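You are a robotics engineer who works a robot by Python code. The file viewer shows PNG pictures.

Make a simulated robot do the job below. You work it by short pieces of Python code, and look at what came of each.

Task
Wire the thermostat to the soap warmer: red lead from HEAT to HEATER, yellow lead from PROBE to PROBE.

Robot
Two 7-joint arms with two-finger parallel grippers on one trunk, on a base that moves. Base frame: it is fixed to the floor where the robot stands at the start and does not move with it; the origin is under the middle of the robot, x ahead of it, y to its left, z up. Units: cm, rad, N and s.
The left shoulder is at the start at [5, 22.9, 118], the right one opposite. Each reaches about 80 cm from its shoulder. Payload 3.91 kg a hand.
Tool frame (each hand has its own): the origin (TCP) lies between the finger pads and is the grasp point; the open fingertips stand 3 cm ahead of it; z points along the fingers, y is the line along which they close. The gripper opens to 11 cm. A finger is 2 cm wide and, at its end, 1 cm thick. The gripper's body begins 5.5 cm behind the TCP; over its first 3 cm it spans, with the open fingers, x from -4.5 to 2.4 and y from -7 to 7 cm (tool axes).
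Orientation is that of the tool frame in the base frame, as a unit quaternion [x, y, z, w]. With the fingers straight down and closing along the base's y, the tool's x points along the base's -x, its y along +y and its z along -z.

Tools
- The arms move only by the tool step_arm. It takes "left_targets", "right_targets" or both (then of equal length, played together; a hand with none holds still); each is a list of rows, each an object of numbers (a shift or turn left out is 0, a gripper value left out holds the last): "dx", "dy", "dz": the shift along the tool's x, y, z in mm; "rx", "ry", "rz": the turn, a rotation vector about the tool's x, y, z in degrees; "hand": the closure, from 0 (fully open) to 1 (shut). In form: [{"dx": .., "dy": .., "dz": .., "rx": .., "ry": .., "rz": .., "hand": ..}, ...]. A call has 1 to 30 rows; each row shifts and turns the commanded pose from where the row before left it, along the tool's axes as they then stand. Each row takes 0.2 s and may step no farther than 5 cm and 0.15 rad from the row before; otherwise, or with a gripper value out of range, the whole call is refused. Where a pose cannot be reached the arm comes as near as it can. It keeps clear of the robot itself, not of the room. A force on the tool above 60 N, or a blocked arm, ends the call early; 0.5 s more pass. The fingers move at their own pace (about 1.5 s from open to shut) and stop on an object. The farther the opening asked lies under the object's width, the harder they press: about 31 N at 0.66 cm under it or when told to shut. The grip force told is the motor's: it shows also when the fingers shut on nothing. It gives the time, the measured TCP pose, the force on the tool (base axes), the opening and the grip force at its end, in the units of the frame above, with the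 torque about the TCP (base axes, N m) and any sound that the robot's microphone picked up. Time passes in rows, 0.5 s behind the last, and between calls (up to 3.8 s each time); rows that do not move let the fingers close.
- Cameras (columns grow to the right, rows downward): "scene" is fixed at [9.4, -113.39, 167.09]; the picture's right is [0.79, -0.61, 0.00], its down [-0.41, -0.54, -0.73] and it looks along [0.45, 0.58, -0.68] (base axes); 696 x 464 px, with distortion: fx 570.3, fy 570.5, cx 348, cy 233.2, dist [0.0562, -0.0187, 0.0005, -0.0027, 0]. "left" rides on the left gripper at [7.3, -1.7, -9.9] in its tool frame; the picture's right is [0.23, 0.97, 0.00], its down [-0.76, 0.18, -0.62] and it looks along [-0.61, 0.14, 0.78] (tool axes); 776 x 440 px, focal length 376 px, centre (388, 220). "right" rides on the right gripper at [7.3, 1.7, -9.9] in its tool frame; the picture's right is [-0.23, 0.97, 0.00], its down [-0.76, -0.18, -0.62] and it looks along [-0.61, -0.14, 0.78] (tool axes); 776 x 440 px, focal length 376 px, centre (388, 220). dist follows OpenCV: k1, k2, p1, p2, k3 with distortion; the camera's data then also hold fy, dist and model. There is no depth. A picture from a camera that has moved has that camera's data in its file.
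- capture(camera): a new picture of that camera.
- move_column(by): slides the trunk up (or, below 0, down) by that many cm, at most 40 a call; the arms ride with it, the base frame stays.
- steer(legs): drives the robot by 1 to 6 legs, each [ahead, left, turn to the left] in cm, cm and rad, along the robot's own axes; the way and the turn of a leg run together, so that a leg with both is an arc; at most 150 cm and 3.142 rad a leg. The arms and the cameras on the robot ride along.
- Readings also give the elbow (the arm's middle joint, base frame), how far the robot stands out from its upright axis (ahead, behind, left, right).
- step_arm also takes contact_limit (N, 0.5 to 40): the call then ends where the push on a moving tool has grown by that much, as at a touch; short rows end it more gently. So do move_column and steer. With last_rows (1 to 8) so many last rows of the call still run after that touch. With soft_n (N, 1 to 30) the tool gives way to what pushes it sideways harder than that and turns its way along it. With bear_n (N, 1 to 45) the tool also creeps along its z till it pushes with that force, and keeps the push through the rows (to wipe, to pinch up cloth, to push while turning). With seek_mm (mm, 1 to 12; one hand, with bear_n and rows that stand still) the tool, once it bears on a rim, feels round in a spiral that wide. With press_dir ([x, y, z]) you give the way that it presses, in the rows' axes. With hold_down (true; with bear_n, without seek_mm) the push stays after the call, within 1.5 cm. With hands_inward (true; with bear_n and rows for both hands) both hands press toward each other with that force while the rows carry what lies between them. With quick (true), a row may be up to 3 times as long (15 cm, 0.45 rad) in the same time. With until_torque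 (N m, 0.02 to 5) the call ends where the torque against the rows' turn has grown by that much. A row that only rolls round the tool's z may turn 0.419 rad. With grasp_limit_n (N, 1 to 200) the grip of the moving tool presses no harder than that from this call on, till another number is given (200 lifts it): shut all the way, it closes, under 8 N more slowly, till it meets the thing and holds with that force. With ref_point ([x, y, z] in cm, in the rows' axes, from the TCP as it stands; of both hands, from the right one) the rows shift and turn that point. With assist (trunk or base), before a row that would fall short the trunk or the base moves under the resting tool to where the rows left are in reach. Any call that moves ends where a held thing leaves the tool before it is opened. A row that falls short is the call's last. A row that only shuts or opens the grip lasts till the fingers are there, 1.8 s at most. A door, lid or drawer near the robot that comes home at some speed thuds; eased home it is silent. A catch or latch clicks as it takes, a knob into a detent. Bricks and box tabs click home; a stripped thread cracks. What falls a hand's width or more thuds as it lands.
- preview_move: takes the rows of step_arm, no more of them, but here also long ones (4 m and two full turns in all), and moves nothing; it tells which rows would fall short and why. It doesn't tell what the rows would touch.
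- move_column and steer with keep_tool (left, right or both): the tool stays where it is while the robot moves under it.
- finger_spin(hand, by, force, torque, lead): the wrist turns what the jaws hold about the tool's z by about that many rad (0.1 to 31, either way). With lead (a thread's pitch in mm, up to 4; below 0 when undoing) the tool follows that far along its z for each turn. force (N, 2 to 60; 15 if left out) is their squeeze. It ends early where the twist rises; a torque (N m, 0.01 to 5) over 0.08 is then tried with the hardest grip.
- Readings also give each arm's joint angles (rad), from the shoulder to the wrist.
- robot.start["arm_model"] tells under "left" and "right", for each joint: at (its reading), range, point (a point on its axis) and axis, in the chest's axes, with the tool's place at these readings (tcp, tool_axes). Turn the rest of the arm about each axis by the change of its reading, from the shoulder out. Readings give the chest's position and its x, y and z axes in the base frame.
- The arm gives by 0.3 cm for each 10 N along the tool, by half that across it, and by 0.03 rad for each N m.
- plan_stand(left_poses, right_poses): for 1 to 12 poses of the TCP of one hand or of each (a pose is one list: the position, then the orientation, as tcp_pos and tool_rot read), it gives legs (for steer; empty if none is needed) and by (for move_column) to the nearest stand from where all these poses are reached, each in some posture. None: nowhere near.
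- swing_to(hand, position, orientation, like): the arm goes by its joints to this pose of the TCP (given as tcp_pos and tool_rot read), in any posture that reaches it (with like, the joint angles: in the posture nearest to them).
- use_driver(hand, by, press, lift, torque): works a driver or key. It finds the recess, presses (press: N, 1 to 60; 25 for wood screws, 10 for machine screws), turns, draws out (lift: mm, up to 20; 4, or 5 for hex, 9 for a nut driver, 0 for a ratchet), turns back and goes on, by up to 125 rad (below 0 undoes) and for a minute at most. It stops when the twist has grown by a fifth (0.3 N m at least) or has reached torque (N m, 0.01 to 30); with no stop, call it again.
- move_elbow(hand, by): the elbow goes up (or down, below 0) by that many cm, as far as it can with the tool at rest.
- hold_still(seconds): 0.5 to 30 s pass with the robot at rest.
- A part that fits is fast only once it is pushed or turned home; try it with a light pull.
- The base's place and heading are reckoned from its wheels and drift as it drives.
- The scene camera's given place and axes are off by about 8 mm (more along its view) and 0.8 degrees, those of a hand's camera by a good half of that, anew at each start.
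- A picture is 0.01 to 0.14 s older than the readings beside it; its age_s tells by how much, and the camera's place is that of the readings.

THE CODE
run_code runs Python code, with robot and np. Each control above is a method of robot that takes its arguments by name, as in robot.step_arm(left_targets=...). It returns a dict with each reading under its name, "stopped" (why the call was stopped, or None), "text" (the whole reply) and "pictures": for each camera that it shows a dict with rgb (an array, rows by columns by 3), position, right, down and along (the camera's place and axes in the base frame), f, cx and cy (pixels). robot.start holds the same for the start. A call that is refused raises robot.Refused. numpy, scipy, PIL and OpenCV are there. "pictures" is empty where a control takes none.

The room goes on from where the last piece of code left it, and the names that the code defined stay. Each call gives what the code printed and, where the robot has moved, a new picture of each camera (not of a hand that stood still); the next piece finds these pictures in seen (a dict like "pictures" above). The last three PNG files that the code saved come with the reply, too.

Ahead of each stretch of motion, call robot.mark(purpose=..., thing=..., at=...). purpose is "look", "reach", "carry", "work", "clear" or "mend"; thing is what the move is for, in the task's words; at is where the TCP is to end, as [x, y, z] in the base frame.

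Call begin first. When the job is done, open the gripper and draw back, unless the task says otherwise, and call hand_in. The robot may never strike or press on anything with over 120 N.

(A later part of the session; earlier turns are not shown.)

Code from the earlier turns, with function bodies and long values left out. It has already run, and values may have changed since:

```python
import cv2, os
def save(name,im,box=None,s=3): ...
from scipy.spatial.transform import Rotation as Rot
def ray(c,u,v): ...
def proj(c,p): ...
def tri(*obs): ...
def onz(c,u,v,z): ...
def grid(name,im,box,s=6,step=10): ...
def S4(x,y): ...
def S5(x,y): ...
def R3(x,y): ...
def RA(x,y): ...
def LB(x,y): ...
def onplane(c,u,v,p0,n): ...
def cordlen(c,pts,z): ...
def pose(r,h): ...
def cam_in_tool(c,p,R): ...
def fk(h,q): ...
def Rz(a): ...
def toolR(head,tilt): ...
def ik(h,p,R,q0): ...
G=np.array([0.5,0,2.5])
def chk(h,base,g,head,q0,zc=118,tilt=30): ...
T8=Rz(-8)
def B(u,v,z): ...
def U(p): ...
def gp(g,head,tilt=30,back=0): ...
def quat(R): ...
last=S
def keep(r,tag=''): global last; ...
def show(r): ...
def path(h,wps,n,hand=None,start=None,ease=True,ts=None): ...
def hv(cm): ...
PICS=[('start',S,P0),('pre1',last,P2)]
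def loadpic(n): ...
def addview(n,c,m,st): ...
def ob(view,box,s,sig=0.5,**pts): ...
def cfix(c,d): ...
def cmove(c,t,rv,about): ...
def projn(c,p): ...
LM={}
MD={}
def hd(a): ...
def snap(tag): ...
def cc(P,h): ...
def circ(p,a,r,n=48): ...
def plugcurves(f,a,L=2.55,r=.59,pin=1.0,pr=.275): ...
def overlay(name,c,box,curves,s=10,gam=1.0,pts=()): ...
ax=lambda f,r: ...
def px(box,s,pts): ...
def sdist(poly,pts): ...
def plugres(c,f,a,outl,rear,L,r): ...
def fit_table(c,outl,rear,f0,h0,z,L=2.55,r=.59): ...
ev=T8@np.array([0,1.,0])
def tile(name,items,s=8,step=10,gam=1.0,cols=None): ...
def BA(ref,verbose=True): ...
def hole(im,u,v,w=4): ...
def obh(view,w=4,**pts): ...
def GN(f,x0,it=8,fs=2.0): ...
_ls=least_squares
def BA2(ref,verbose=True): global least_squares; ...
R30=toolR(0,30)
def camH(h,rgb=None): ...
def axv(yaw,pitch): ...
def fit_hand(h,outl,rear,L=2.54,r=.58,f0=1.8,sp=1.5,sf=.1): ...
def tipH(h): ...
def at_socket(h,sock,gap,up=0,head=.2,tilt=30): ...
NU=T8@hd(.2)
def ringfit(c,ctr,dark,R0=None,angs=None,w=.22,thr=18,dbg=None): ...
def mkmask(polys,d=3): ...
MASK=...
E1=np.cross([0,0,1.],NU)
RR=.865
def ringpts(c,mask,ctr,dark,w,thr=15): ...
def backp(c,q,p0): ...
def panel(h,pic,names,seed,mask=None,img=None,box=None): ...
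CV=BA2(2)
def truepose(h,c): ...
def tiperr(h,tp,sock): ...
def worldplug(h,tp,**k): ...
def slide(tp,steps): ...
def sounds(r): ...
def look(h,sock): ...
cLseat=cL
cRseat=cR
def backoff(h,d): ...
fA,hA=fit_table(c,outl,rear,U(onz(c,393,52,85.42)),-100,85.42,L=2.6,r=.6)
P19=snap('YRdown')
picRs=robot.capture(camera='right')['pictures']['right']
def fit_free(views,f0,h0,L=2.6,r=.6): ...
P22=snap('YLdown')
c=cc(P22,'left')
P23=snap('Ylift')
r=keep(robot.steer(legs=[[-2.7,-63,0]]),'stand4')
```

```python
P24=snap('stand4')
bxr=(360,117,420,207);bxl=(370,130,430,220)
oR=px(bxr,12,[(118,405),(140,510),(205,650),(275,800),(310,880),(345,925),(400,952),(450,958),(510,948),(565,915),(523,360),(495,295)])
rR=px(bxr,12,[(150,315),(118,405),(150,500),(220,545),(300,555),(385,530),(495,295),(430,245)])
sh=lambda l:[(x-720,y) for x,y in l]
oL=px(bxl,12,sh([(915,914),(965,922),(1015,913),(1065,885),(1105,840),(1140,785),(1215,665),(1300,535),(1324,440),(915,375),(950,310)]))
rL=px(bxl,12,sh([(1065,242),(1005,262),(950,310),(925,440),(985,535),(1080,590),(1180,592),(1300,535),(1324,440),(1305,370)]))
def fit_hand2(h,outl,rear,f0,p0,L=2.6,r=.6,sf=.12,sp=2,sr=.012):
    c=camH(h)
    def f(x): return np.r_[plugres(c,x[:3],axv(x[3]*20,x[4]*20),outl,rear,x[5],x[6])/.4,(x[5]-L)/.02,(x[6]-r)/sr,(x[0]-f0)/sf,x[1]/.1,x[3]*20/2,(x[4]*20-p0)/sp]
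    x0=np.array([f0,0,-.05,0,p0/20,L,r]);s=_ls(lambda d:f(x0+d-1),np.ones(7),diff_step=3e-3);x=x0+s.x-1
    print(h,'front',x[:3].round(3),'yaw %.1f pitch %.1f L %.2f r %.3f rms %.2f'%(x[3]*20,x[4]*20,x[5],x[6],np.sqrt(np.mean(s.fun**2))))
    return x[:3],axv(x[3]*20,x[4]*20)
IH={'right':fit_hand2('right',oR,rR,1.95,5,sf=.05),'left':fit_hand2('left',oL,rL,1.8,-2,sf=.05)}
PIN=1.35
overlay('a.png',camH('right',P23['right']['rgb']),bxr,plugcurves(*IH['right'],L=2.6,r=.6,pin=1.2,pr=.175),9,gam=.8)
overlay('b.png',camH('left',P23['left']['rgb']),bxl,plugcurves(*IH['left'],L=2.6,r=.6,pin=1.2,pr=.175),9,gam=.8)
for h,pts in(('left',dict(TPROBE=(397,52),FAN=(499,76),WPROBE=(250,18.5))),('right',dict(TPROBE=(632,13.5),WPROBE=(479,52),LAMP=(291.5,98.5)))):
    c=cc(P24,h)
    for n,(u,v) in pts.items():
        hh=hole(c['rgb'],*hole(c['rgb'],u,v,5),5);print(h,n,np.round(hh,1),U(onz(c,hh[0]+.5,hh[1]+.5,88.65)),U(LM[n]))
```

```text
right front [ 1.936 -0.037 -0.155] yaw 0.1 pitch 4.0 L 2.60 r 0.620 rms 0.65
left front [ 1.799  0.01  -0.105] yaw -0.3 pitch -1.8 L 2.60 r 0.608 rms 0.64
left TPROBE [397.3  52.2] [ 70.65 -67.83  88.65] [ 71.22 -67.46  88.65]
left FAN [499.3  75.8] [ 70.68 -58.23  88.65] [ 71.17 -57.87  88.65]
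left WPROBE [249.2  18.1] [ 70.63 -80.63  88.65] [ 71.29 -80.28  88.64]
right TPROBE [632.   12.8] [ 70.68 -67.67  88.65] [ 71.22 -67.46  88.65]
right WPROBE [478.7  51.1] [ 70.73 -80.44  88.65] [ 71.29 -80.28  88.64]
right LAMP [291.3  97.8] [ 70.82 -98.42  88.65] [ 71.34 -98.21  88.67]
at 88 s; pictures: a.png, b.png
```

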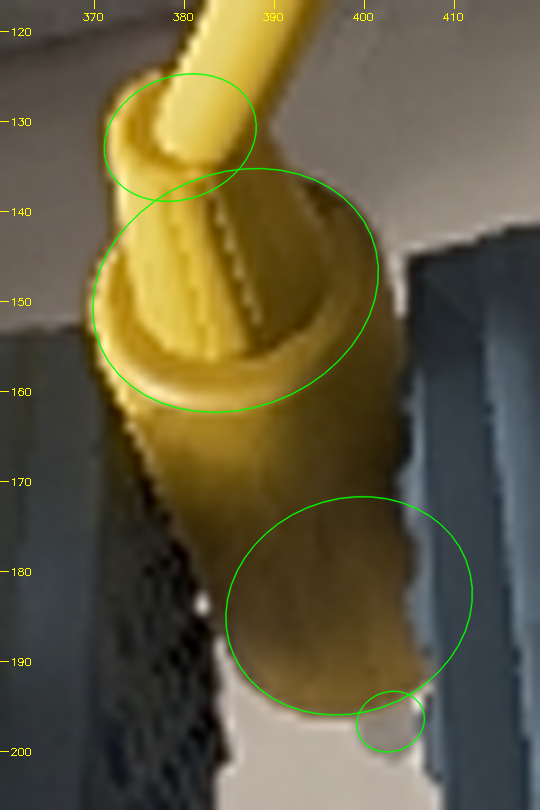

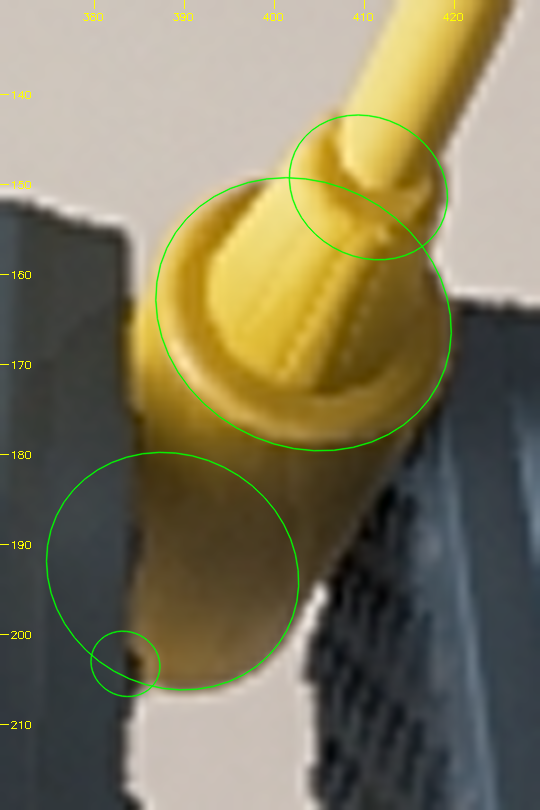

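```python
def toH(h,c,p):
    tp=truepose(h,c);return (R30@(tp[1].T@(p-tp[0])-G)).round(3)
for tag,rr_,P in PICS:
    for h in('right','left'):
        if h in P and tag in('YRnear','YRdown','YLdown','Rdown','Rshut','Lshut','align','stand4'):
            tp=truepose(h,cc(P,h));p,R=pose(rr_,h)
            print(tag,h,'cam-derived G',U(tp[0]+tp[1]@G),'reading',U(p+R@G),'dR',np.degrees(Rot.from_matrix(tp[1]@R.T).as_rotvec()).round(2))
print(toH('right',cc(P19,'right'),B(*fA)),toH('right',cfix(picRs,MD['right']),B(*fA)))
print(toH('left',cc(P22,'left'),B(67.55,-10.73,85.42)))
print('red seated: right',toH('right',cRseat,LM['HEATER']),'left',toH('left',cLseat,LM['HEAT']))
tile('a.png',[(P19['right']['rgb'],(360,117,420,207)),(picRs['rgb'],(360,117,420,207)),(P24['right']['rgb'],(360,117,420,207))],8,gam=.8)
```

```text
Rdown right cam-derived G [ 47.94 -27.95  85.65] reading [ 47.95 -27.9   85.63] dR [0.09 0.04 0.12]
Rdown left cam-derived G [ 56.14   8.06 103.06] reading [ 56.08   7.89 103.06] dR [-0.01 -0.2   0.11]
Rshut right cam-derived G [ 48.08 -27.92  85.72] reading [ 47.95 -27.89  85.63] dR [-0.14 -0.    0.13]
Rshut left cam-derived G [ 56.13   8.06 103.05] reading [ 56.07   7.89 103.05] dR [-0.02 -0.18  0.1 ]
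Lshut right cam-derived G [ 46.15 -49.96  91.29] reading [ 46.2  -50.09  91.26] dR [0.03 0.17 0.06]
Lshut left cam-derived G [ 52.51 -28.33  85.68] reading [ 52.38 -28.39  85.72] dR [-0.09 -0.22  0.15]
align right cam-derived G [ 67.95 -86.29  88.91] reading [ 67.83 -86.24  88.97] dR [-0.14 -0.06  0.19]
align left cam-derived G [ 67.86 -62.57  88.69] reading [ 67.94 -62.5   88.72] dR [0.25 0.12 0.07]
YRnear right cam-derived G [61.51 -6.62 87.58] reading [61.42 -6.66 87.56] dR [0.2  0.02 0.08]
YRnear left cam-derived G [ 65.71  28.4  104.83] reading [ 65.7   28.28 104.94] dR [ 0.09 -0.3  -0.04]
YRdown right cam-derived G [61.31 -7.75 85.71] reading [61.19 -7.7  85.54] dR [-0.07  0.09  0.24]
YRdown left cam-derived G [ 65.71  28.41 104.83] reading [ 65.7   28.29 104.93] dR [ 0.09 -0.29 -0.04]
YLdown right cam-derived G [ 52.93 -26.08  97.77] reading [ 53.08 -26.04  97.69] dR [-0.07  0.15  0.04]
YLdown left cam-derived G [ 65.65 -10.67  85.67] reading [ 65.78 -10.58  85.73] dR [ 0.09 -0.11  0.07]
stand4 right cam-derived G [ 57.68 -87.64 108.1 ] reading [ 57.62 -87.89 108.07] dR [-0.13 -0.18  0.25]
stand4 left cam-derived G [ 57.58 -68.4  107.86] reading [ 57.72 -68.3  107.89] dR [ 0.27 -0.08  0.05]
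[ 1.961 -0.135 -0.12 ] [ 1.959 -0.137 -0.11 ]
[ 1.908  0.196 -0.076]
red seated: right [ 1.932 -0.044 -0.257] left [ 2.261  0.031 -0.235]
at 88 s; pictures: a.png
```

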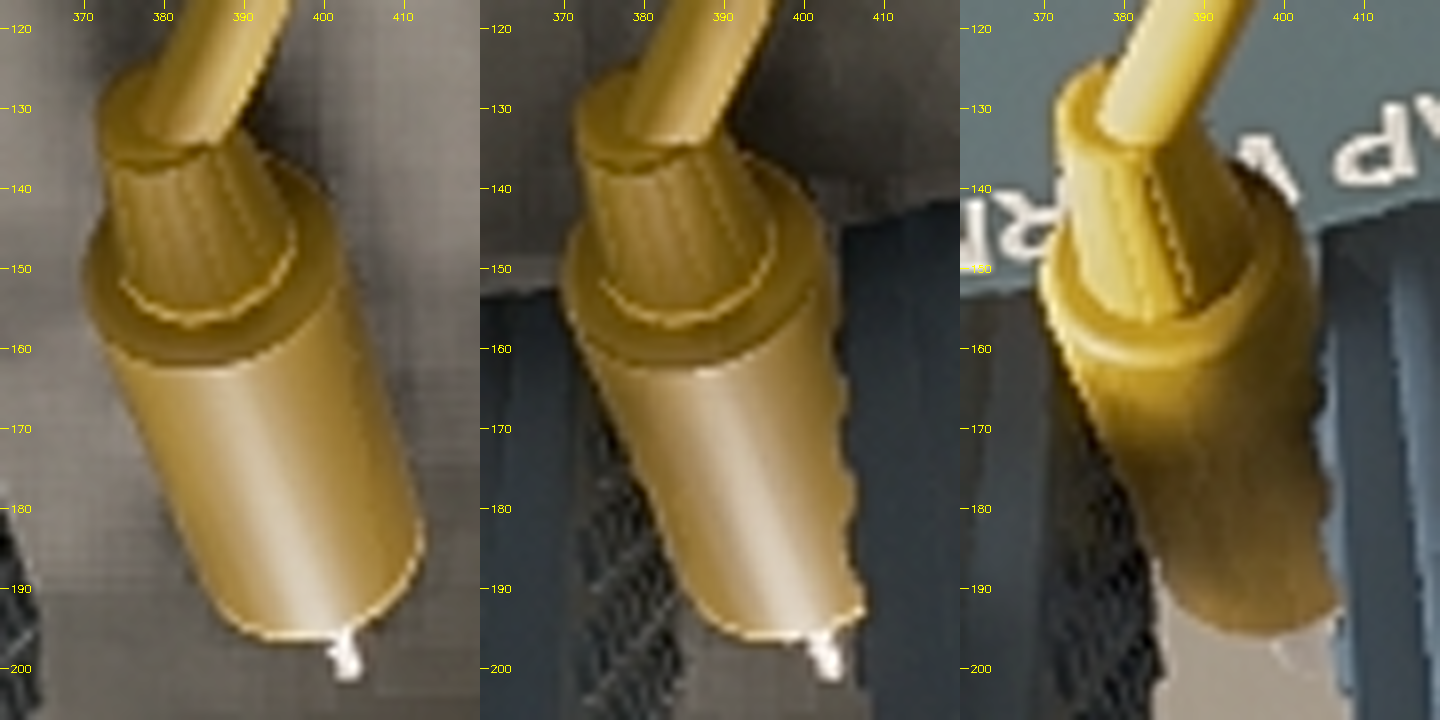

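```python
LM2={k:v.copy() for k,v in LM.items()}
for k in LM: LM[k]=LM2[k]+B(-.55,-.28,0)
IH={'right':fit_hand2('right',oR,rR,1.92,4.5,sf=.01,sp=1),'left':fit_hand2('left',oL,rL,1.85,-2,sf=.01)}
PIN=1.35
wl=[gp((59,-67.9,101),0,31.5),at_socket('left',LM['TPROBE'],3,.7,head=.4,tilt=31.8)]
wr=[gp((58.4,-87.2,103),0,25.3),gp((61.5,-85.5,94),0,25.7)]
rl=path('left',wl,12,ts=[.35,1]);rr=path('right',wr,12,ts=[.35,1])
pv=robot.preview_move(left_targets=rl,right_targets=rr);print(pv['text'])
if 'every row' in pv['text']:
    robot.mark(purpose='carry',thing='yellow lead',at=list(wl[-1][0]))
    r=keep(robot.step_arm(left_targets=rl,right_targets=rr),'Ypresock');show(r);sounds(r)
```

```text
right front [ 1.92  -0.035 -0.146] yaw 0.1 pitch 4.0 L 2.60 r 0.619 rms 0.64
left front [ 1.85   0.017 -0.131] yaw -0.4 pitch -1.7 L 2.60 r 0.610 rms 0.65
every row is in reach
stopped None t 91.1 base [3.43, -61.77, -0.157] chest [3.21, -61.57, 118.18]
left G [ 64.37 -67.8   89.48] head 0.5 tilt 31.5 roll -0.0 F [ 0.1 -0.3  0.2] open 1.1 30.4 q [ 1.57  0.02 -1.89  1.45  1.02 -1.24  1.64]
right G [ 61.47 -85.38  94.14] head 0.2 tilt 25.7 roll 0.1 F [-1.4  0.5 -0.2] open 1.11 30.6 q [ 1.88  0.94 -2.1   1.99 -1.94  1.02 -1.98]
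{} []
at 91 s; pictures: scene, right, left
```

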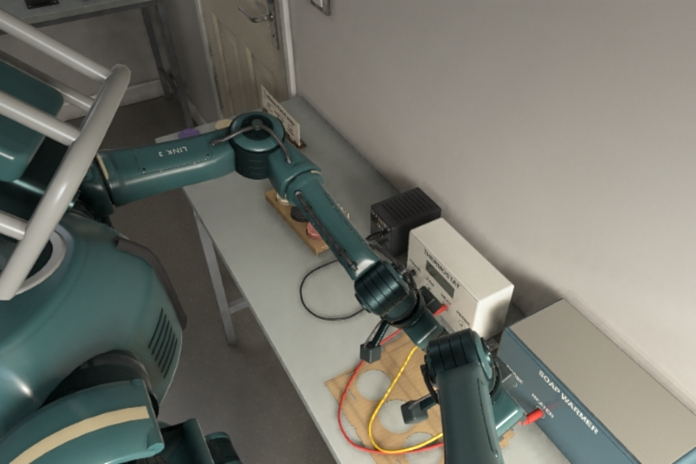

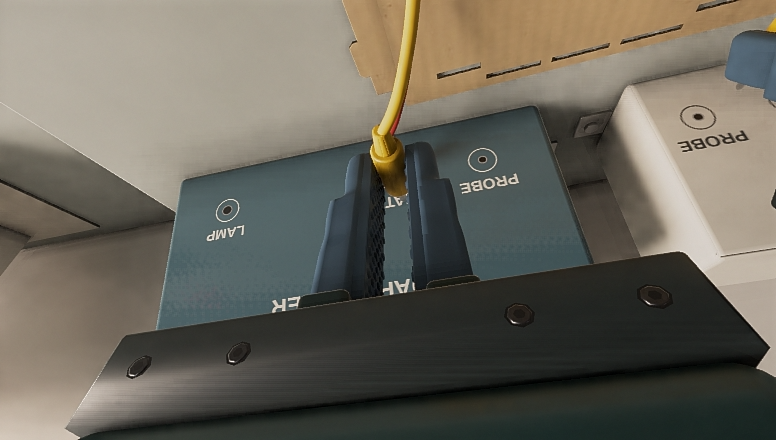

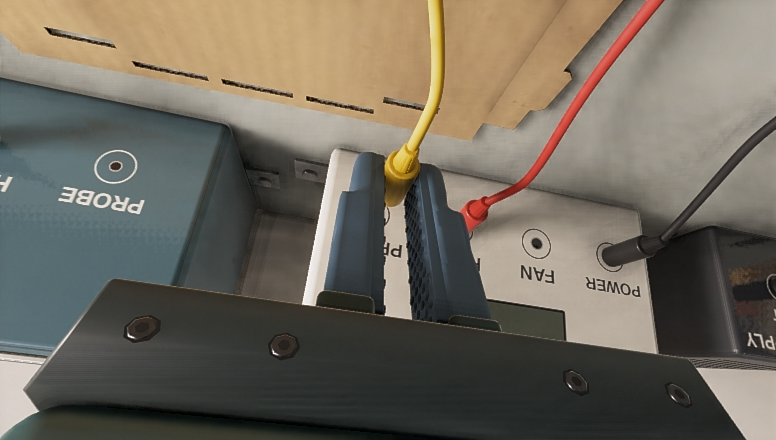

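```python
P25=snap('Ypresock')
NAMES={'left':(['FAN','TPROBE','WPROBE'],'FAN'),'right':(['TPROBE','WPROBE','LAMP'],'LAMP')}
cL,tL,e=look('left','TPROBE');cR,tR,eR=look('right','WPROBE')
p,R=tL;tip=p+R@(G+R30.T@tipH('left'))
grid('a.png',cR['rgb'],(680,15,776,135),9)
overlay('b.png',cR,(680,15,776,135),worldplug('left',tL,L=2.6,r=.6,pin=1.2,pr=.175),9,pts=[tip]+[p+R@np.array([sx*.95,-.55,3]) for sx in(1,-1)])
```

```text
left shift [ 0.06  0.04 -0.04] turn [-0.09 -0.18  0.16] {'FAN': (60, [-0.001, 0.0]), 'WPROBE': (60, [0.001, 0.0])}
left gap 3.130 left 0.105 up 0.675 | yaw 0.08 pitch -0.11
right shift [ 0.06 -0.15 -0.04] turn [ 0.16 -0.22  0.31] {'TPROBE': (60, [-0.001, -0.0]), 'WPROBE': (60, [0.002, 0.001]), 'LAMP': (60, [-0.0, 0.0])}
right gap 6.016 left -4.770 up 5.075 | yaw 0.48 pitch -0.11
at 92 s; pictures: a.png, b.png
```

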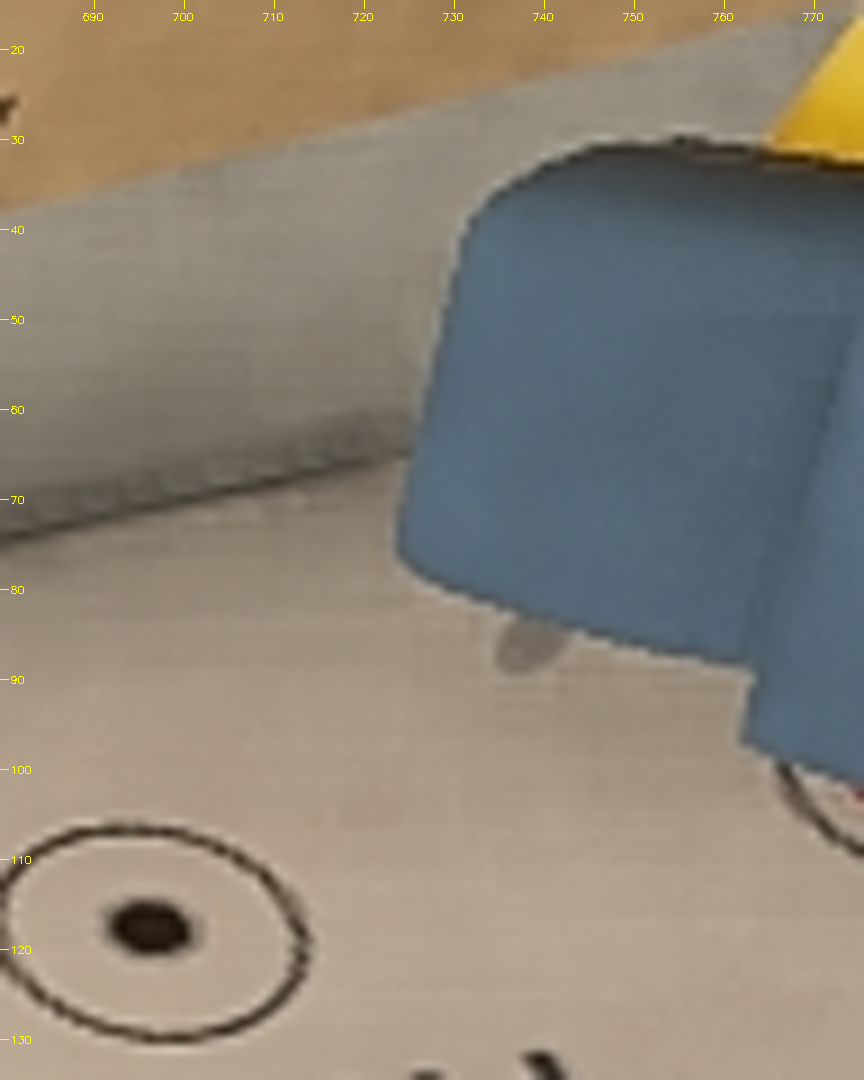

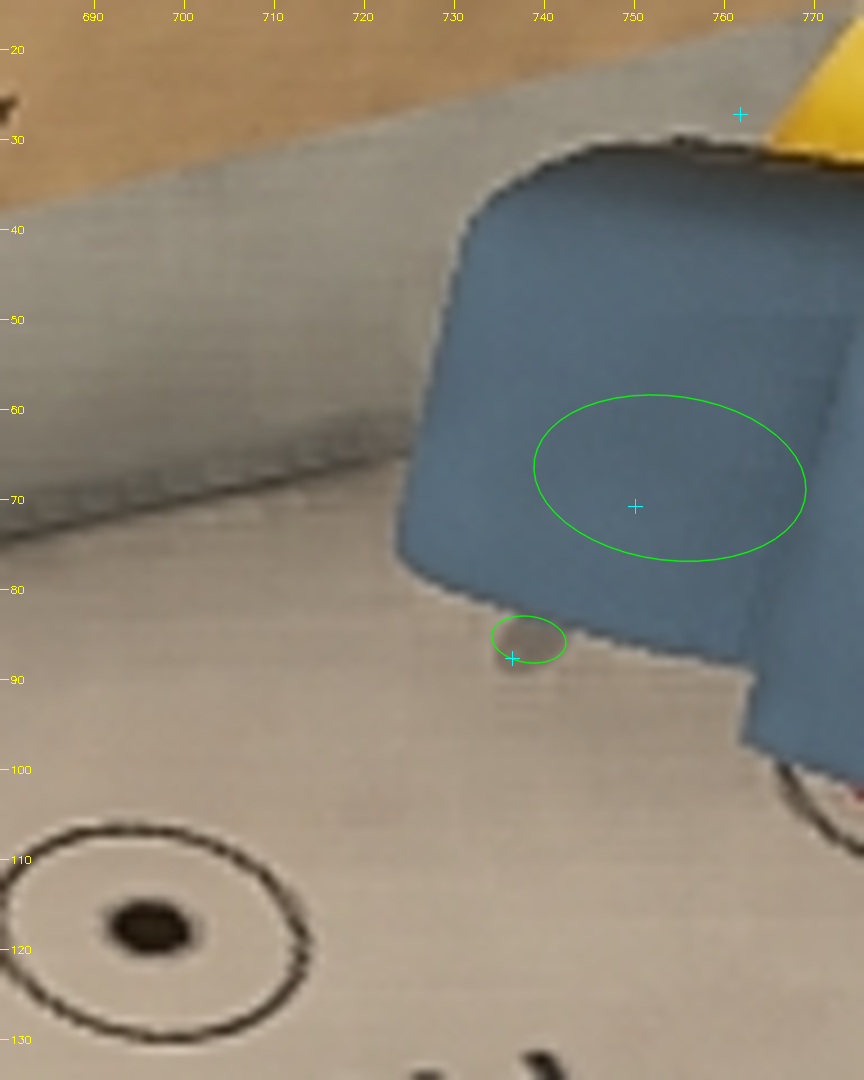

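```python
mv=np.array([e[0]-.45,-e[1],.02-e[2]])
robot.mark(purpose='carry',thing='yellow lead to thermostat PROBE',at=list(at_socket('left',LM['TPROBE'],.45,tilt=31.7)[0]))
r=keep(robot.step_arm(left_targets=slide(tL,[mv*f for f in(.2,.3,.27,.16,.07)])),'Yalign');show(r);sounds(r)
cL,tL,e=look('left','TPROBE');cR,tR,eR=look('right','WPROBE')
p,R=tL;tip=p+R@(G+R30.T@tipH('left'))
overlay('a.png',cR,(665,70,755,145),worldplug('left',tL,L=2.6,r=.6,pin=1.2,pr=.175)[2:3],12,pts=[tip])
overlay('b.png',cL,(360,130,430,235),worldplug('left',tL,L=2.6,r=.6,pin=1.2,pr=.175)+[circ(LM['TPROBE'],NU,RR),circ(LM['TPROBE'],NU,.2)],8,gam=.8)
```

```text
stopped None t 92.9 base [3.43, -61.77, -0.157] chest [3.22, -61.57, 118.18]
left G [ 67.   -67.97  88.69] head 0.5 tilt 31.5 roll -0.0 F [0.4 0.2 0.4] open 1.1 31.3 q [ 1.54 -0.01 -1.88  1.33  1.03 -1.2   1.56]
right G [ 61.42 -85.31  93.99] head 0.2 tilt 25.7 roll 0.1 F [-0.7  0.8 -0.5] open 1.11 31.3 q [ 1.88  0.94 -2.1   1.99 -1.95  1.02 -1.98]
{} []
left shift [ 0.03 -0.04 -0.01] turn [-0.03 -0.22  0.23] {'FAN': (60, [-0.002, -0.0]), 'TPROBE': (8, [0.001, 0.007]), 'WPROBE': (60, [0.001, -0.0])}
left gap 0.474 left -0.052 up 0.009 | yaw 0.19 pitch -0.11
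right shift [ 0.07 -0.15 -0.04] turn [ 0.16 -0.19  0.31] {'TPROBE': (44, [-0.002, -0.001]), 'WPROBE': (60, [0.002, 0.001]), 'LAMP': (60, [-0.0, -0.0])}
right gap 6.008 left -4.772 up 5.084 | yaw 0.47 pitch -0.14
at 93 s; pictures: scene, left, a.png, b.png
```

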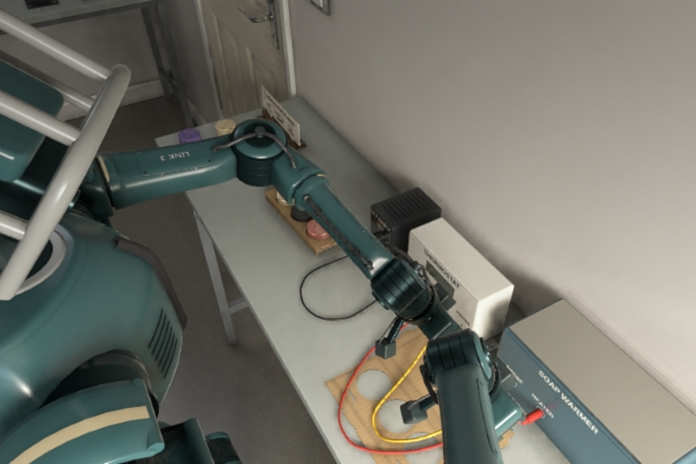

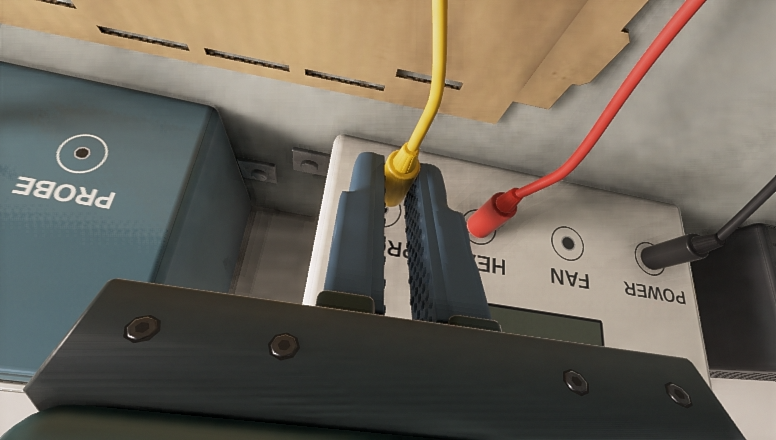

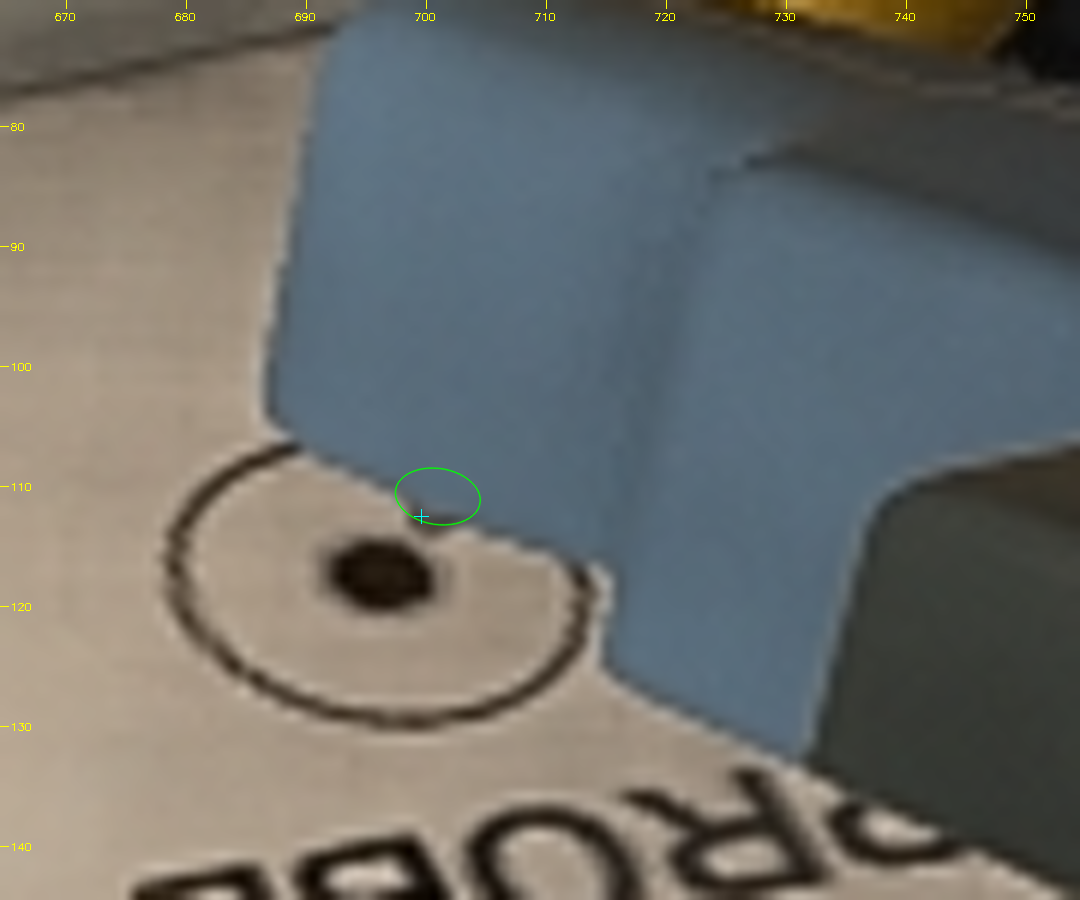

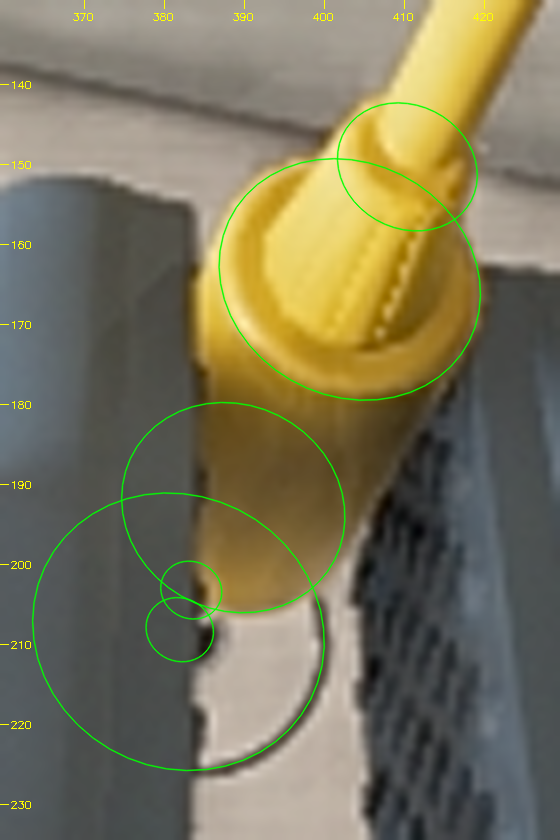

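```python
robot.mark(purpose='work',thing='yellow lead into thermostat PROBE',at=list(at_socket('left',LM['TPROBE'],-1.35,tilt=31.7)[0]))
r=keep(robot.step_arm(left_targets=slide(tL,[(.12,.05,0)]+[(.14,0,0)]*6),contact_limit=5),'YpushL');show(r);sounds(r)
cL,tL,e=look('left','TPROBE')
if e[0]<-.25:
    r=keep(robot.step_arm(left_targets=slide(tL,[(.14,0,0)]*int(round((1.4+e[0]+.75)/.14))),contact_limit=15),'YpushL2');show(r);sounds(r)
    cL,tL,e=look('left','TPROBE')
overlay('a.png',cL,(360,130,430,235),plugcurves(LM['TPROBE'],NU,L=2.6,r=.6)[:2]+[circ(LM['TPROBE'],NU,RR)],8,gam=.8)
```

```text
stopped None t 94.7 base [3.43, -61.77, -0.157] chest [3.19, -61.7, 117.95]
left G [ 67.93 -67.79  88.65] head 0.3 tilt 31.5 roll 0.3 F [-2.1 -0.1 -4.2] open 1.1 31.1 q [ 1.55 -0.02 -1.9   1.29  1.06 -1.17  1.53]
right G [ 61.42 -85.31  94.  ] head 0.2 tilt 25.7 roll 0.1 F [-0.1  1.3 -0.3] open 1.11 31.5 q [ 1.88  0.94 -2.1   1.99 -1.94  1.03 -1.98]
{} []
left shift [ 0.15 -0.05 -0.01] turn [-0.09 -0.18  0.28] {'FAN': (60, [-0.002, -0.0]), 'TPROBE': (6, [-0.001, 0.01]), 'WPROBE': (60, [0.001, -0.001])}
left gap -0.337 left -0.013 up -0.045 | yaw 0.13 pitch -0.15
stopped stopped in row 13 (left hand): the force on the tool changed by as much as was asked; the commanded pose now lies on the row's line, as far along as the tool got t 97.9 base [3.45, -61.77, -0.157] chest [3.17, -61.69, 117.95]
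left G [ 69.03 -67.77  88.65] head 0.6 tilt 30.8 roll 0.3 F [-3.9  0.8 -0.8] open 1.1 30.6 q [ 1.54 -0.03 -1.88  1.23  1.08 -1.17  1.48]
right G [ 61.4  -85.32  94.  ] head 0.2 tilt 25.7 roll 0.1 F [ 0.2 -0.5  0.3] open 1.11 31.2 q [ 1.88  0.94 -2.1   1.99 -1.94  1.03 -1.98]
{'heard': 'snap'} ['heard: snap']
left shift [-0.    0.03 -0.04] turn [-0.09 -0.23  0.24] {'FAN': (60, [-0.002, -0.001]), 'TPROBE': (6, [0.009, 0.006]), 'WPROBE': (60, [0.001, -0.001])}
left gap -1.405 left -0.008 up -0.043 | yaw 0.24 pitch -0.78
at 98 s; pictures: scene, left, a.png
```

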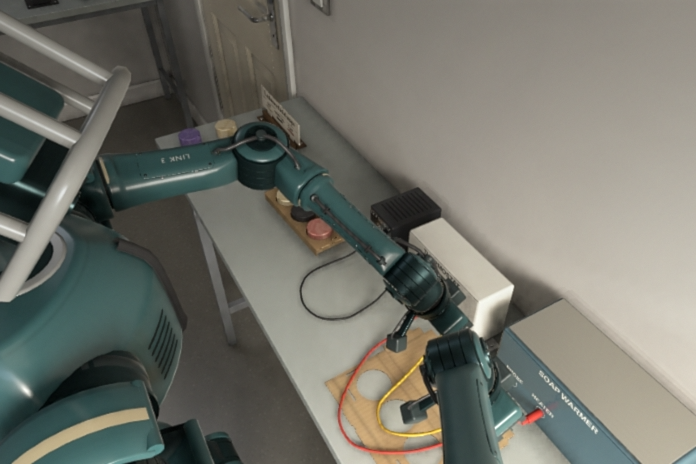

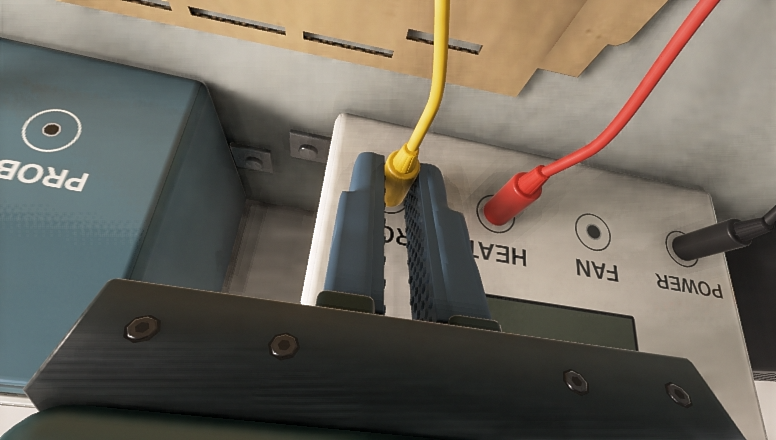

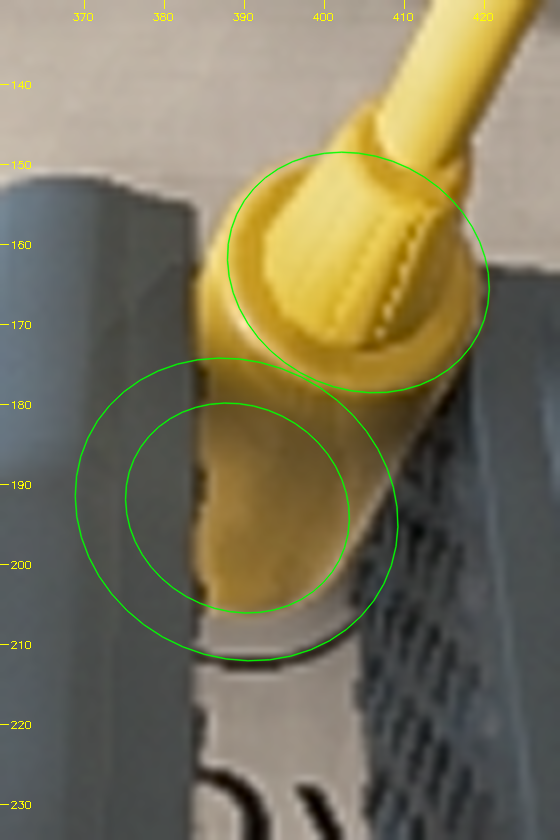

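```python
P26=snap('YpushL2')
robot.mark(purpose='work',thing='yellow lead in thermostat PROBE, light pull',at=list(pose(last,'left')[0]-.3*NU))
r=keep(robot.step_arm(left_targets=slide(tL,[(-.045,0,0)]*7+[(0,0,0)]*3),contact_limit=8.5),'YpullL');show(r);sounds(r);print(U(r.get('left_mean force',r['left_ft_force'])))
cL,tL,e=look('left','TPROBE')
```

```text
stopped None t 100.0 base [3.43, -61.77, -0.157] chest [3.23, -61.71, 117.95]
left G [ 69.03 -67.77  88.61] head 0.6 tilt 31.9 roll 0.1 F [ 2.3  0.7 -2.5] open 1.1 30.9 q [ 1.54 -0.03 -1.89  1.24  1.06 -1.16  1.5 ]
right G [ 61.45 -85.32  93.96] head 0.2 tilt 25.7 roll 0.1 F [ 0.5 -0.  -0.3] open 1.11 30.6 q [ 1.88  0.94 -2.1   1.99 -1.94  1.03 -1.98]
{} []
[ 2.6  -0.02 -2.95]
left shift [0.05 0.08 0.11] turn [-0.   -0.3   0.29] {'FAN': (60, [-0.002, -0.001]), 'TPROBE': (6, [0.005, 0.009]), 'WPROBE': (60, [0.001, -0.001])}
left gap -1.398 left -0.005 up -0.029 | yaw 0.23 pitch 0.22
at 100 s; pictures: scene
```

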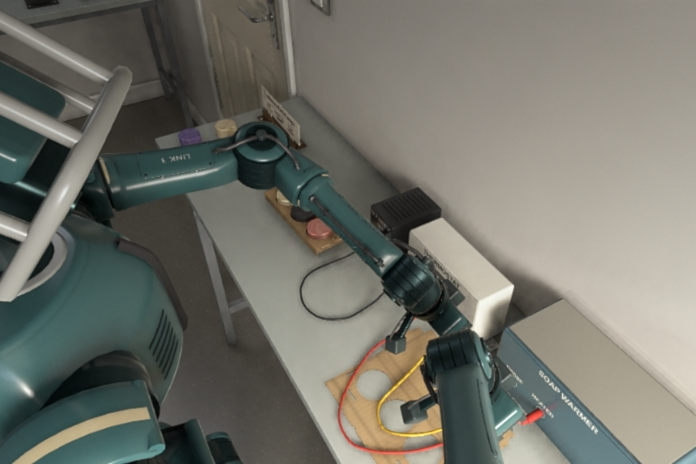

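```python
wl=[backoff('left',6),gp((61.5,-58,99),-18,31)]
wr=[gp((62.0,-84.6,93),0,25.8),at_socket('right',LM['WPROBE'],2.5,.5,head=0,tilt=26)]
rl=[{'hand':hv(2.4)}]+path('left',wl,11,ts=[.42,1]);rr=[{'dx':0.0}]+path('right',wr,11,ts=[.35,1])
pv=robot.preview_move(left_targets=rl,right_targets=rr);print(pv['text'])
if 'every row' in pv['text']:
    robot.mark(purpose='carry',thing='yellow lead to soap warmer PROBE',at=list(wr[-1][0]))
    r=keep(robot.step_arm(left_targets=rl,right_targets=rr),'YpresockR');show(r);sounds(r)
```

```text
every row is in reach
stopped None t 103.1 base [3.43, -61.77, -0.157] chest [3.27, -61.61, 118.12]
left G [ 61.26 -57.94  99.2 ] head -18.2 tilt 31.2 roll -0.1 F [0.  0.4 0.4] open 2.41 0.0 q [ 1.77  0.48 -1.8   1.94  1.16 -1.18  1.28]
right G [ 65.1  -80.45  89.43] head -0.0 tilt 26.1 roll -0.1 F [-0.3  0.3 -0.5] open 1.11 30.9 q [ 1.73  0.72 -2.08  1.81 -2.02  0.96 -1.87]
{} []
at 103 s; pictures: scene, right, left
```

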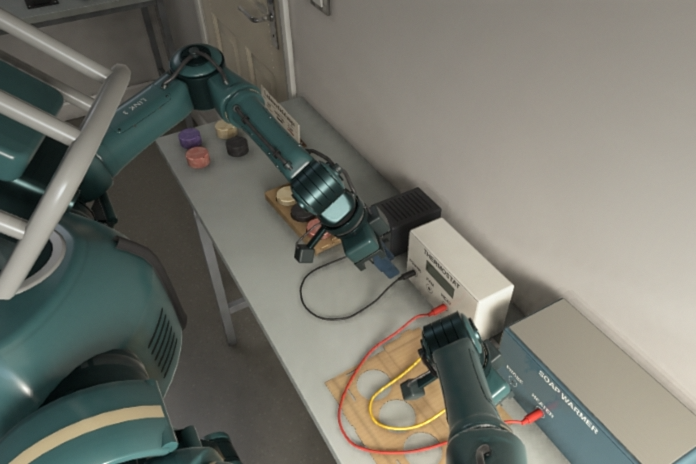

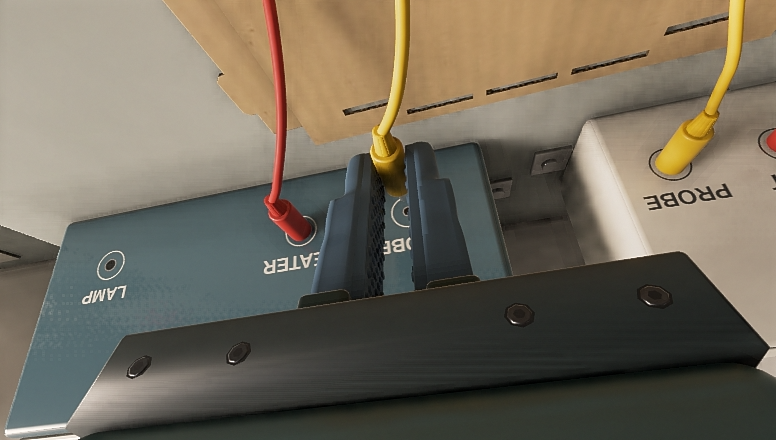

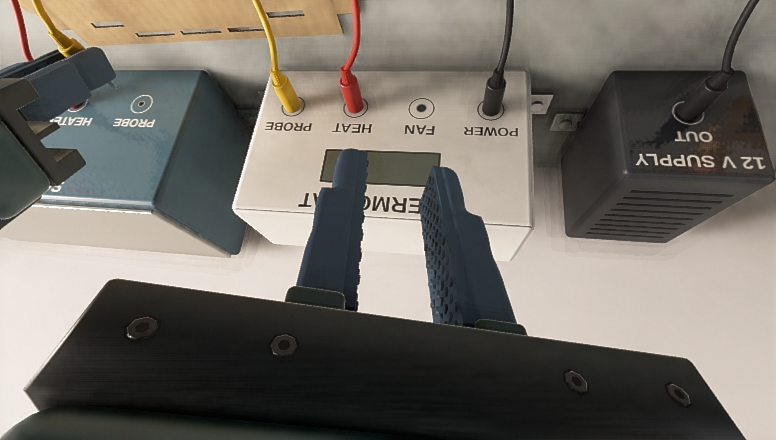

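```python
P27=snap('YpresockR')
def colmask(rgb):
    hsv=cv2.cvtColor(np.ascontiguousarray(rgb),cv2.COLOR_RGB2HSV)
    m=((hsv[...,1]>110)&((hsv[...,0]<35)|(hsv[...,0]>165))&(hsv[...,2]>50)).astype(np.uint8)
    return cv2.dilate(cv2.morphologyEx(m,cv2.MORPH_OPEN,np.ones((3,3),np.uint8)),np.ones((3,3),np.uint8))
def look(h,sock):
    pic=robot.capture(camera=h)['pictures'][h]
    c,_=panel(h,pic,*NAMES[h],mask=MASK[h]|colmask(pic['rgb']));tp=truepose(h,c);tiperr(h,tp,LM[sock])
    p,R=tp;d=p+R@(G+R30.T@tipH(h))-LM[sock]
    return c,tp,np.array([-d@NU,d@E1,d[2]])
NAMES={'left':(['FAN','HEAT','TPROBE','WPROBE'],'FAN'),'right':(['TPROBE','WPROBE','HEATER','LAMP'],'LAMP')}
cL,tL,_=look('left','TPROBE');cR,tR,e=look('right','WPROBE')
p,R=tR;tip=p+R@(G+R30.T@tipH('right'))
grid('a.png',cL['rgb'],(70,40,170,125),10)
overlay('b.png',cL,(70,40,170,125),worldplug('right',tR,L=2.6,r=.6,pin=1.2,pr=.175),10,pts=[tip])
overlay('c.png',cR,(355,117,425,232),worldplug('right',tR,L=2.6,r=.6,pin=1.2,pr=.175)+[circ(LM['WPROBE'],NU,RR)],8,gam=.8)
```

```text
left shift [-0.13 -0.03  0.05] turn [-0.16 -0.18  0.13] {'FAN': (60, [-0.004, -0.003]), 'HEAT': (32, [0.011, 0.012]), 'TPROBE': (25, [-0.003, -0.005]), 'WPROBE': (60, [-0.0, -0.0])}
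left gap 6.413 left 8.951 up 10.394 | yaw -18.42 pitch -0.27
right shift [-0.   -0.04  0.12] turn [ 0.07 -0.09  0.21] {'TPROBE': (29, [-0.0, -0.002]), 'WPROBE': (25, [0.001, 0.003]), 'HEATER': (34, [0.0, 0.002]), 'LAMP': (60, [-0.0, -0.001])}
right gap 2.438 left 0.121 up 0.565 | yaw 0.36 pitch 0.16
at 103 s; pictures: a.png, b.png, c.png
```

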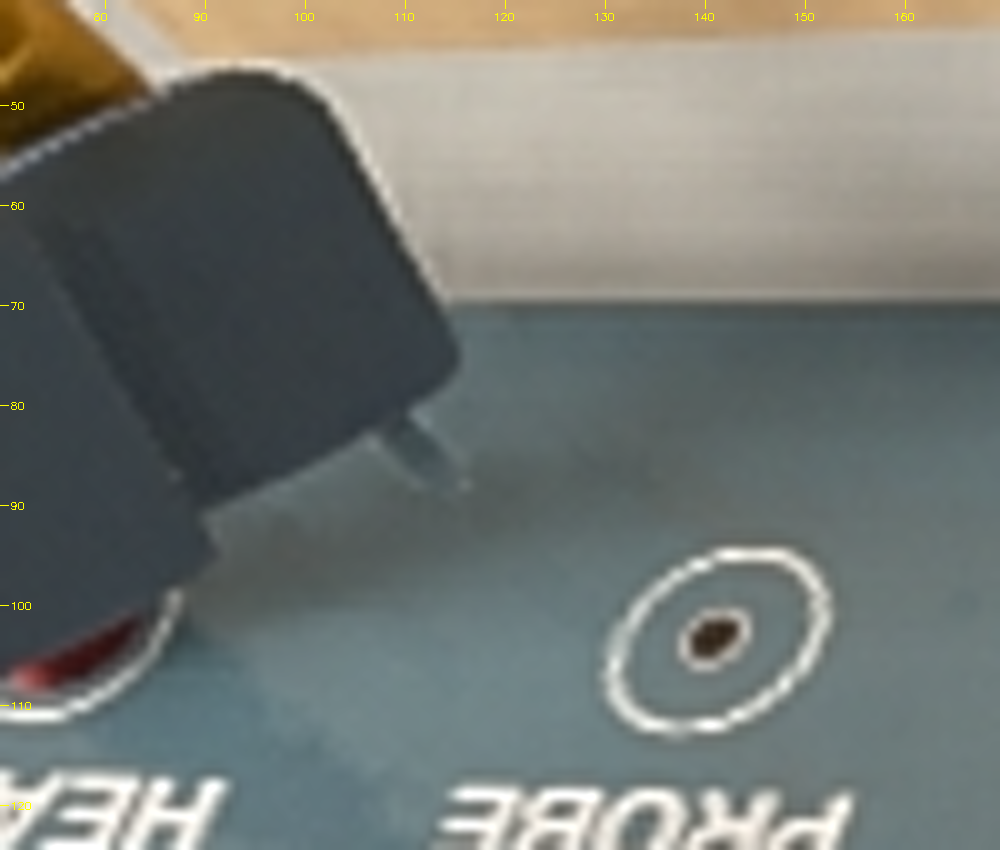

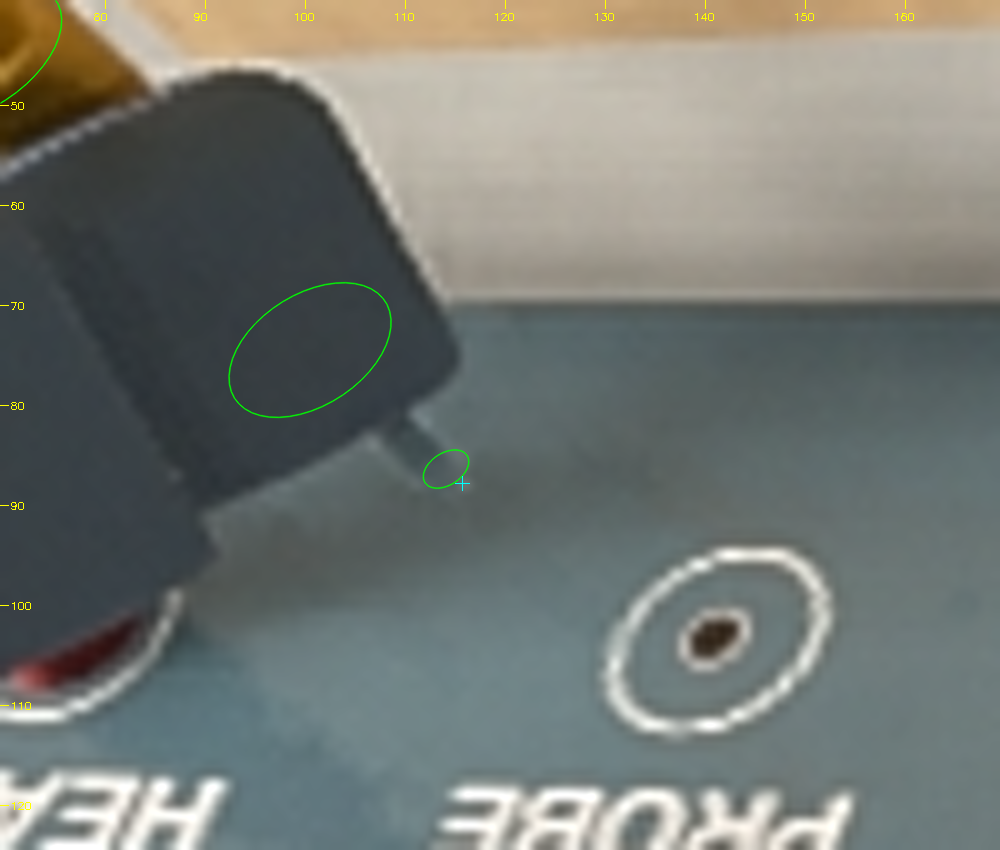

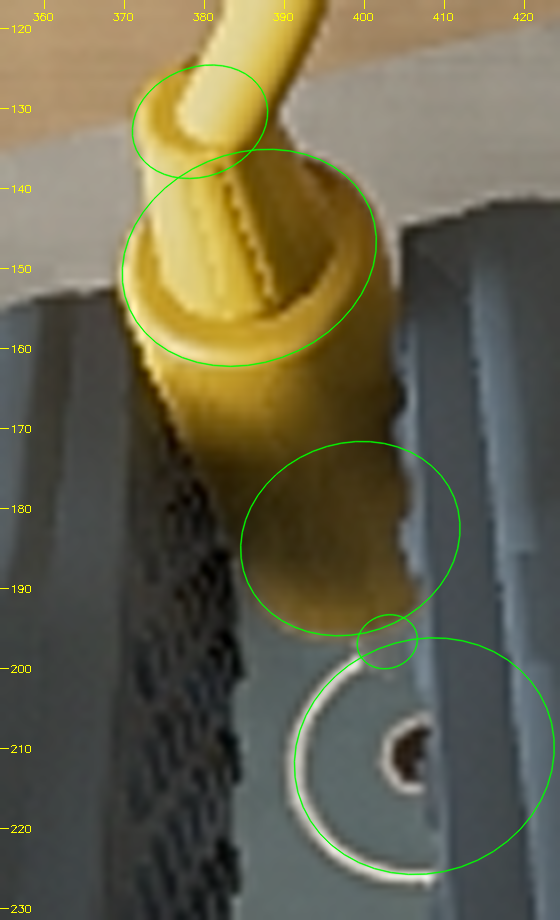

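```python
mv=np.array([e[0]-.45,-e[1],-.03-e[2]])
robot.mark(purpose='carry',thing='yellow lead to soap warmer PROBE',at=list(at_socket('right',LM['WPROBE'],.45,tilt=26)[0]))
r=keep(robot.step_arm(right_targets=slide(tR,[mv*f for f in(.25,.35,.27,.13)])),'YalignR');show(r);sounds(r)
cR,tR,e=look('right','WPROBE')
```

```text
stopped None t 104.4 base [3.43, -61.77, -0.157] chest [3.26, -61.61, 118.12]
left G [ 61.27 -57.93  99.16] head -17.8 tilt 31.2 roll -0.0 F [ 0.4  0.1 -1. ] open 2.41 0.0 q [ 1.77  0.48 -1.8   1.93  1.16 -1.18  1.28]
right G [ 67.1  -80.69  88.89] head -0.0 tilt 26.1 roll -0.1 F [-1.1  0.1 -0.6] open 1.11 31.1 q [ 1.71  0.69 -2.07  1.72 -1.99  0.94 -1.93]
{} []
right shift [ 0.   -0.08  0.1 ] turn [ 0.05 -0.02  0.26] {'TPROBE': (28, [-0.001, -0.003]), 'WPROBE': (17, [0.004, 0.004]), 'HEATER': (34, [-0.001, 0.005]), 'LAMP': (60, [0.0, -0.002])}
right gap 0.470 left -0.178 up -0.001 | yaw 0.35 pitch 0.13
at 104 s; pictures: scene, right
```

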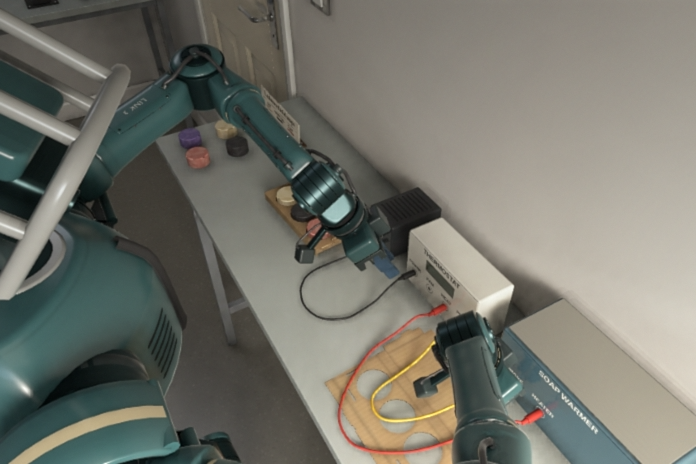

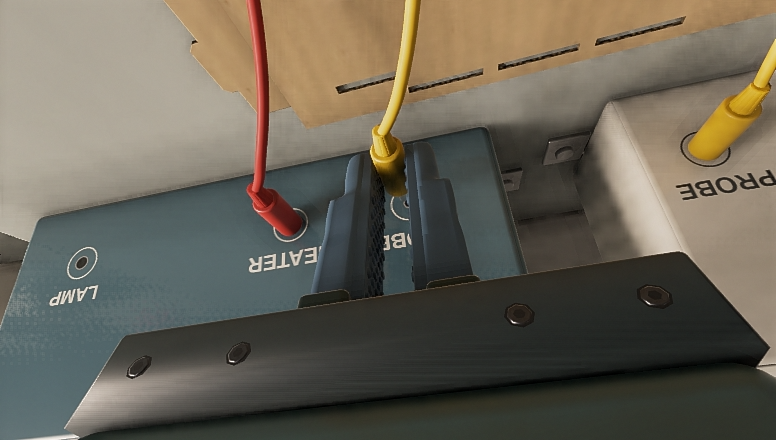

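```python
robot.mark(purpose='work',thing='yellow lead into soap warmer PROBE',at=list(at_socket('right',LM['WPROBE'],-1.35,tilt=26)[0]))
r=keep(robot.step_arm(right_targets=slide(tR,[(.13,.1,-.02),(.13,.08,-.01)]),contact_limit=5),'YmouthR');show(r)
cR,tR,e=look('right','WPROBE')
if abs(e[1])<.09 and abs(e[2])<.1:
    r=keep(robot.step_arm(right_targets=slide(tR,[(.08,-e[1]*.8,(-.03-e[2])*.8)]+[(.14,0,0)]*4),contact_limit=5),'YpushR');show(r);sounds(r)
    cR,tR,e=look('right','WPROBE')
    if e[0]<-.25:
        r=keep(robot.step_arm(right_targets=slide(tR,[(.14,0,0)]*int(round((1.4+e[0]+.75)/.14))),contact_limit=15),'YpushR2');show(r);sounds(r)
        cR,tR,e=look('right','WPROBE')
overlay('a.png',cR,(355,115,425,220),plugcurves(LM['WPROBE'],NU,L=2.6,r=.6)[:2]+[circ(LM['WPROBE'],NU,RR)],8,gam=.8)
```

```text
stopped None t 105.3 base [3.43, -61.77, -0.157] chest [3.27, -61.61, 118.12]
left G [ 61.27 -57.93  99.16] head -17.8 tilt 31.2 roll -0.0 F [ 0.  -0.8 -0.3] open 2.41 0.1 q [ 1.77  0.48 -1.8   1.93  1.16 -1.18  1.28]
right G [ 67.23 -80.34  88.75] head -0.0 tilt 26.1 roll -0.1 F [ 0.1 -0.4 -0.9] open 1.11 30.9 q [ 1.7   0.68 -2.07  1.7  -1.99  0.94 -1.93]
right shift [ 0.1  -0.02  0.07] turn [ 0.07 -0.04  0.27] {'TPROBE': (31, [-0.0, -0.003]), 'WPROBE': (10, [0.018, 0.015]), 'HEATER': (34, [0.002, 0.003]), 'LAMP': (60, [-0.0, -0.001])}
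right gap 0.209 left 0.078 up -0.105 | yaw 0.34 pitch 0.13
at 105 s; pictures: scene, a.png
```

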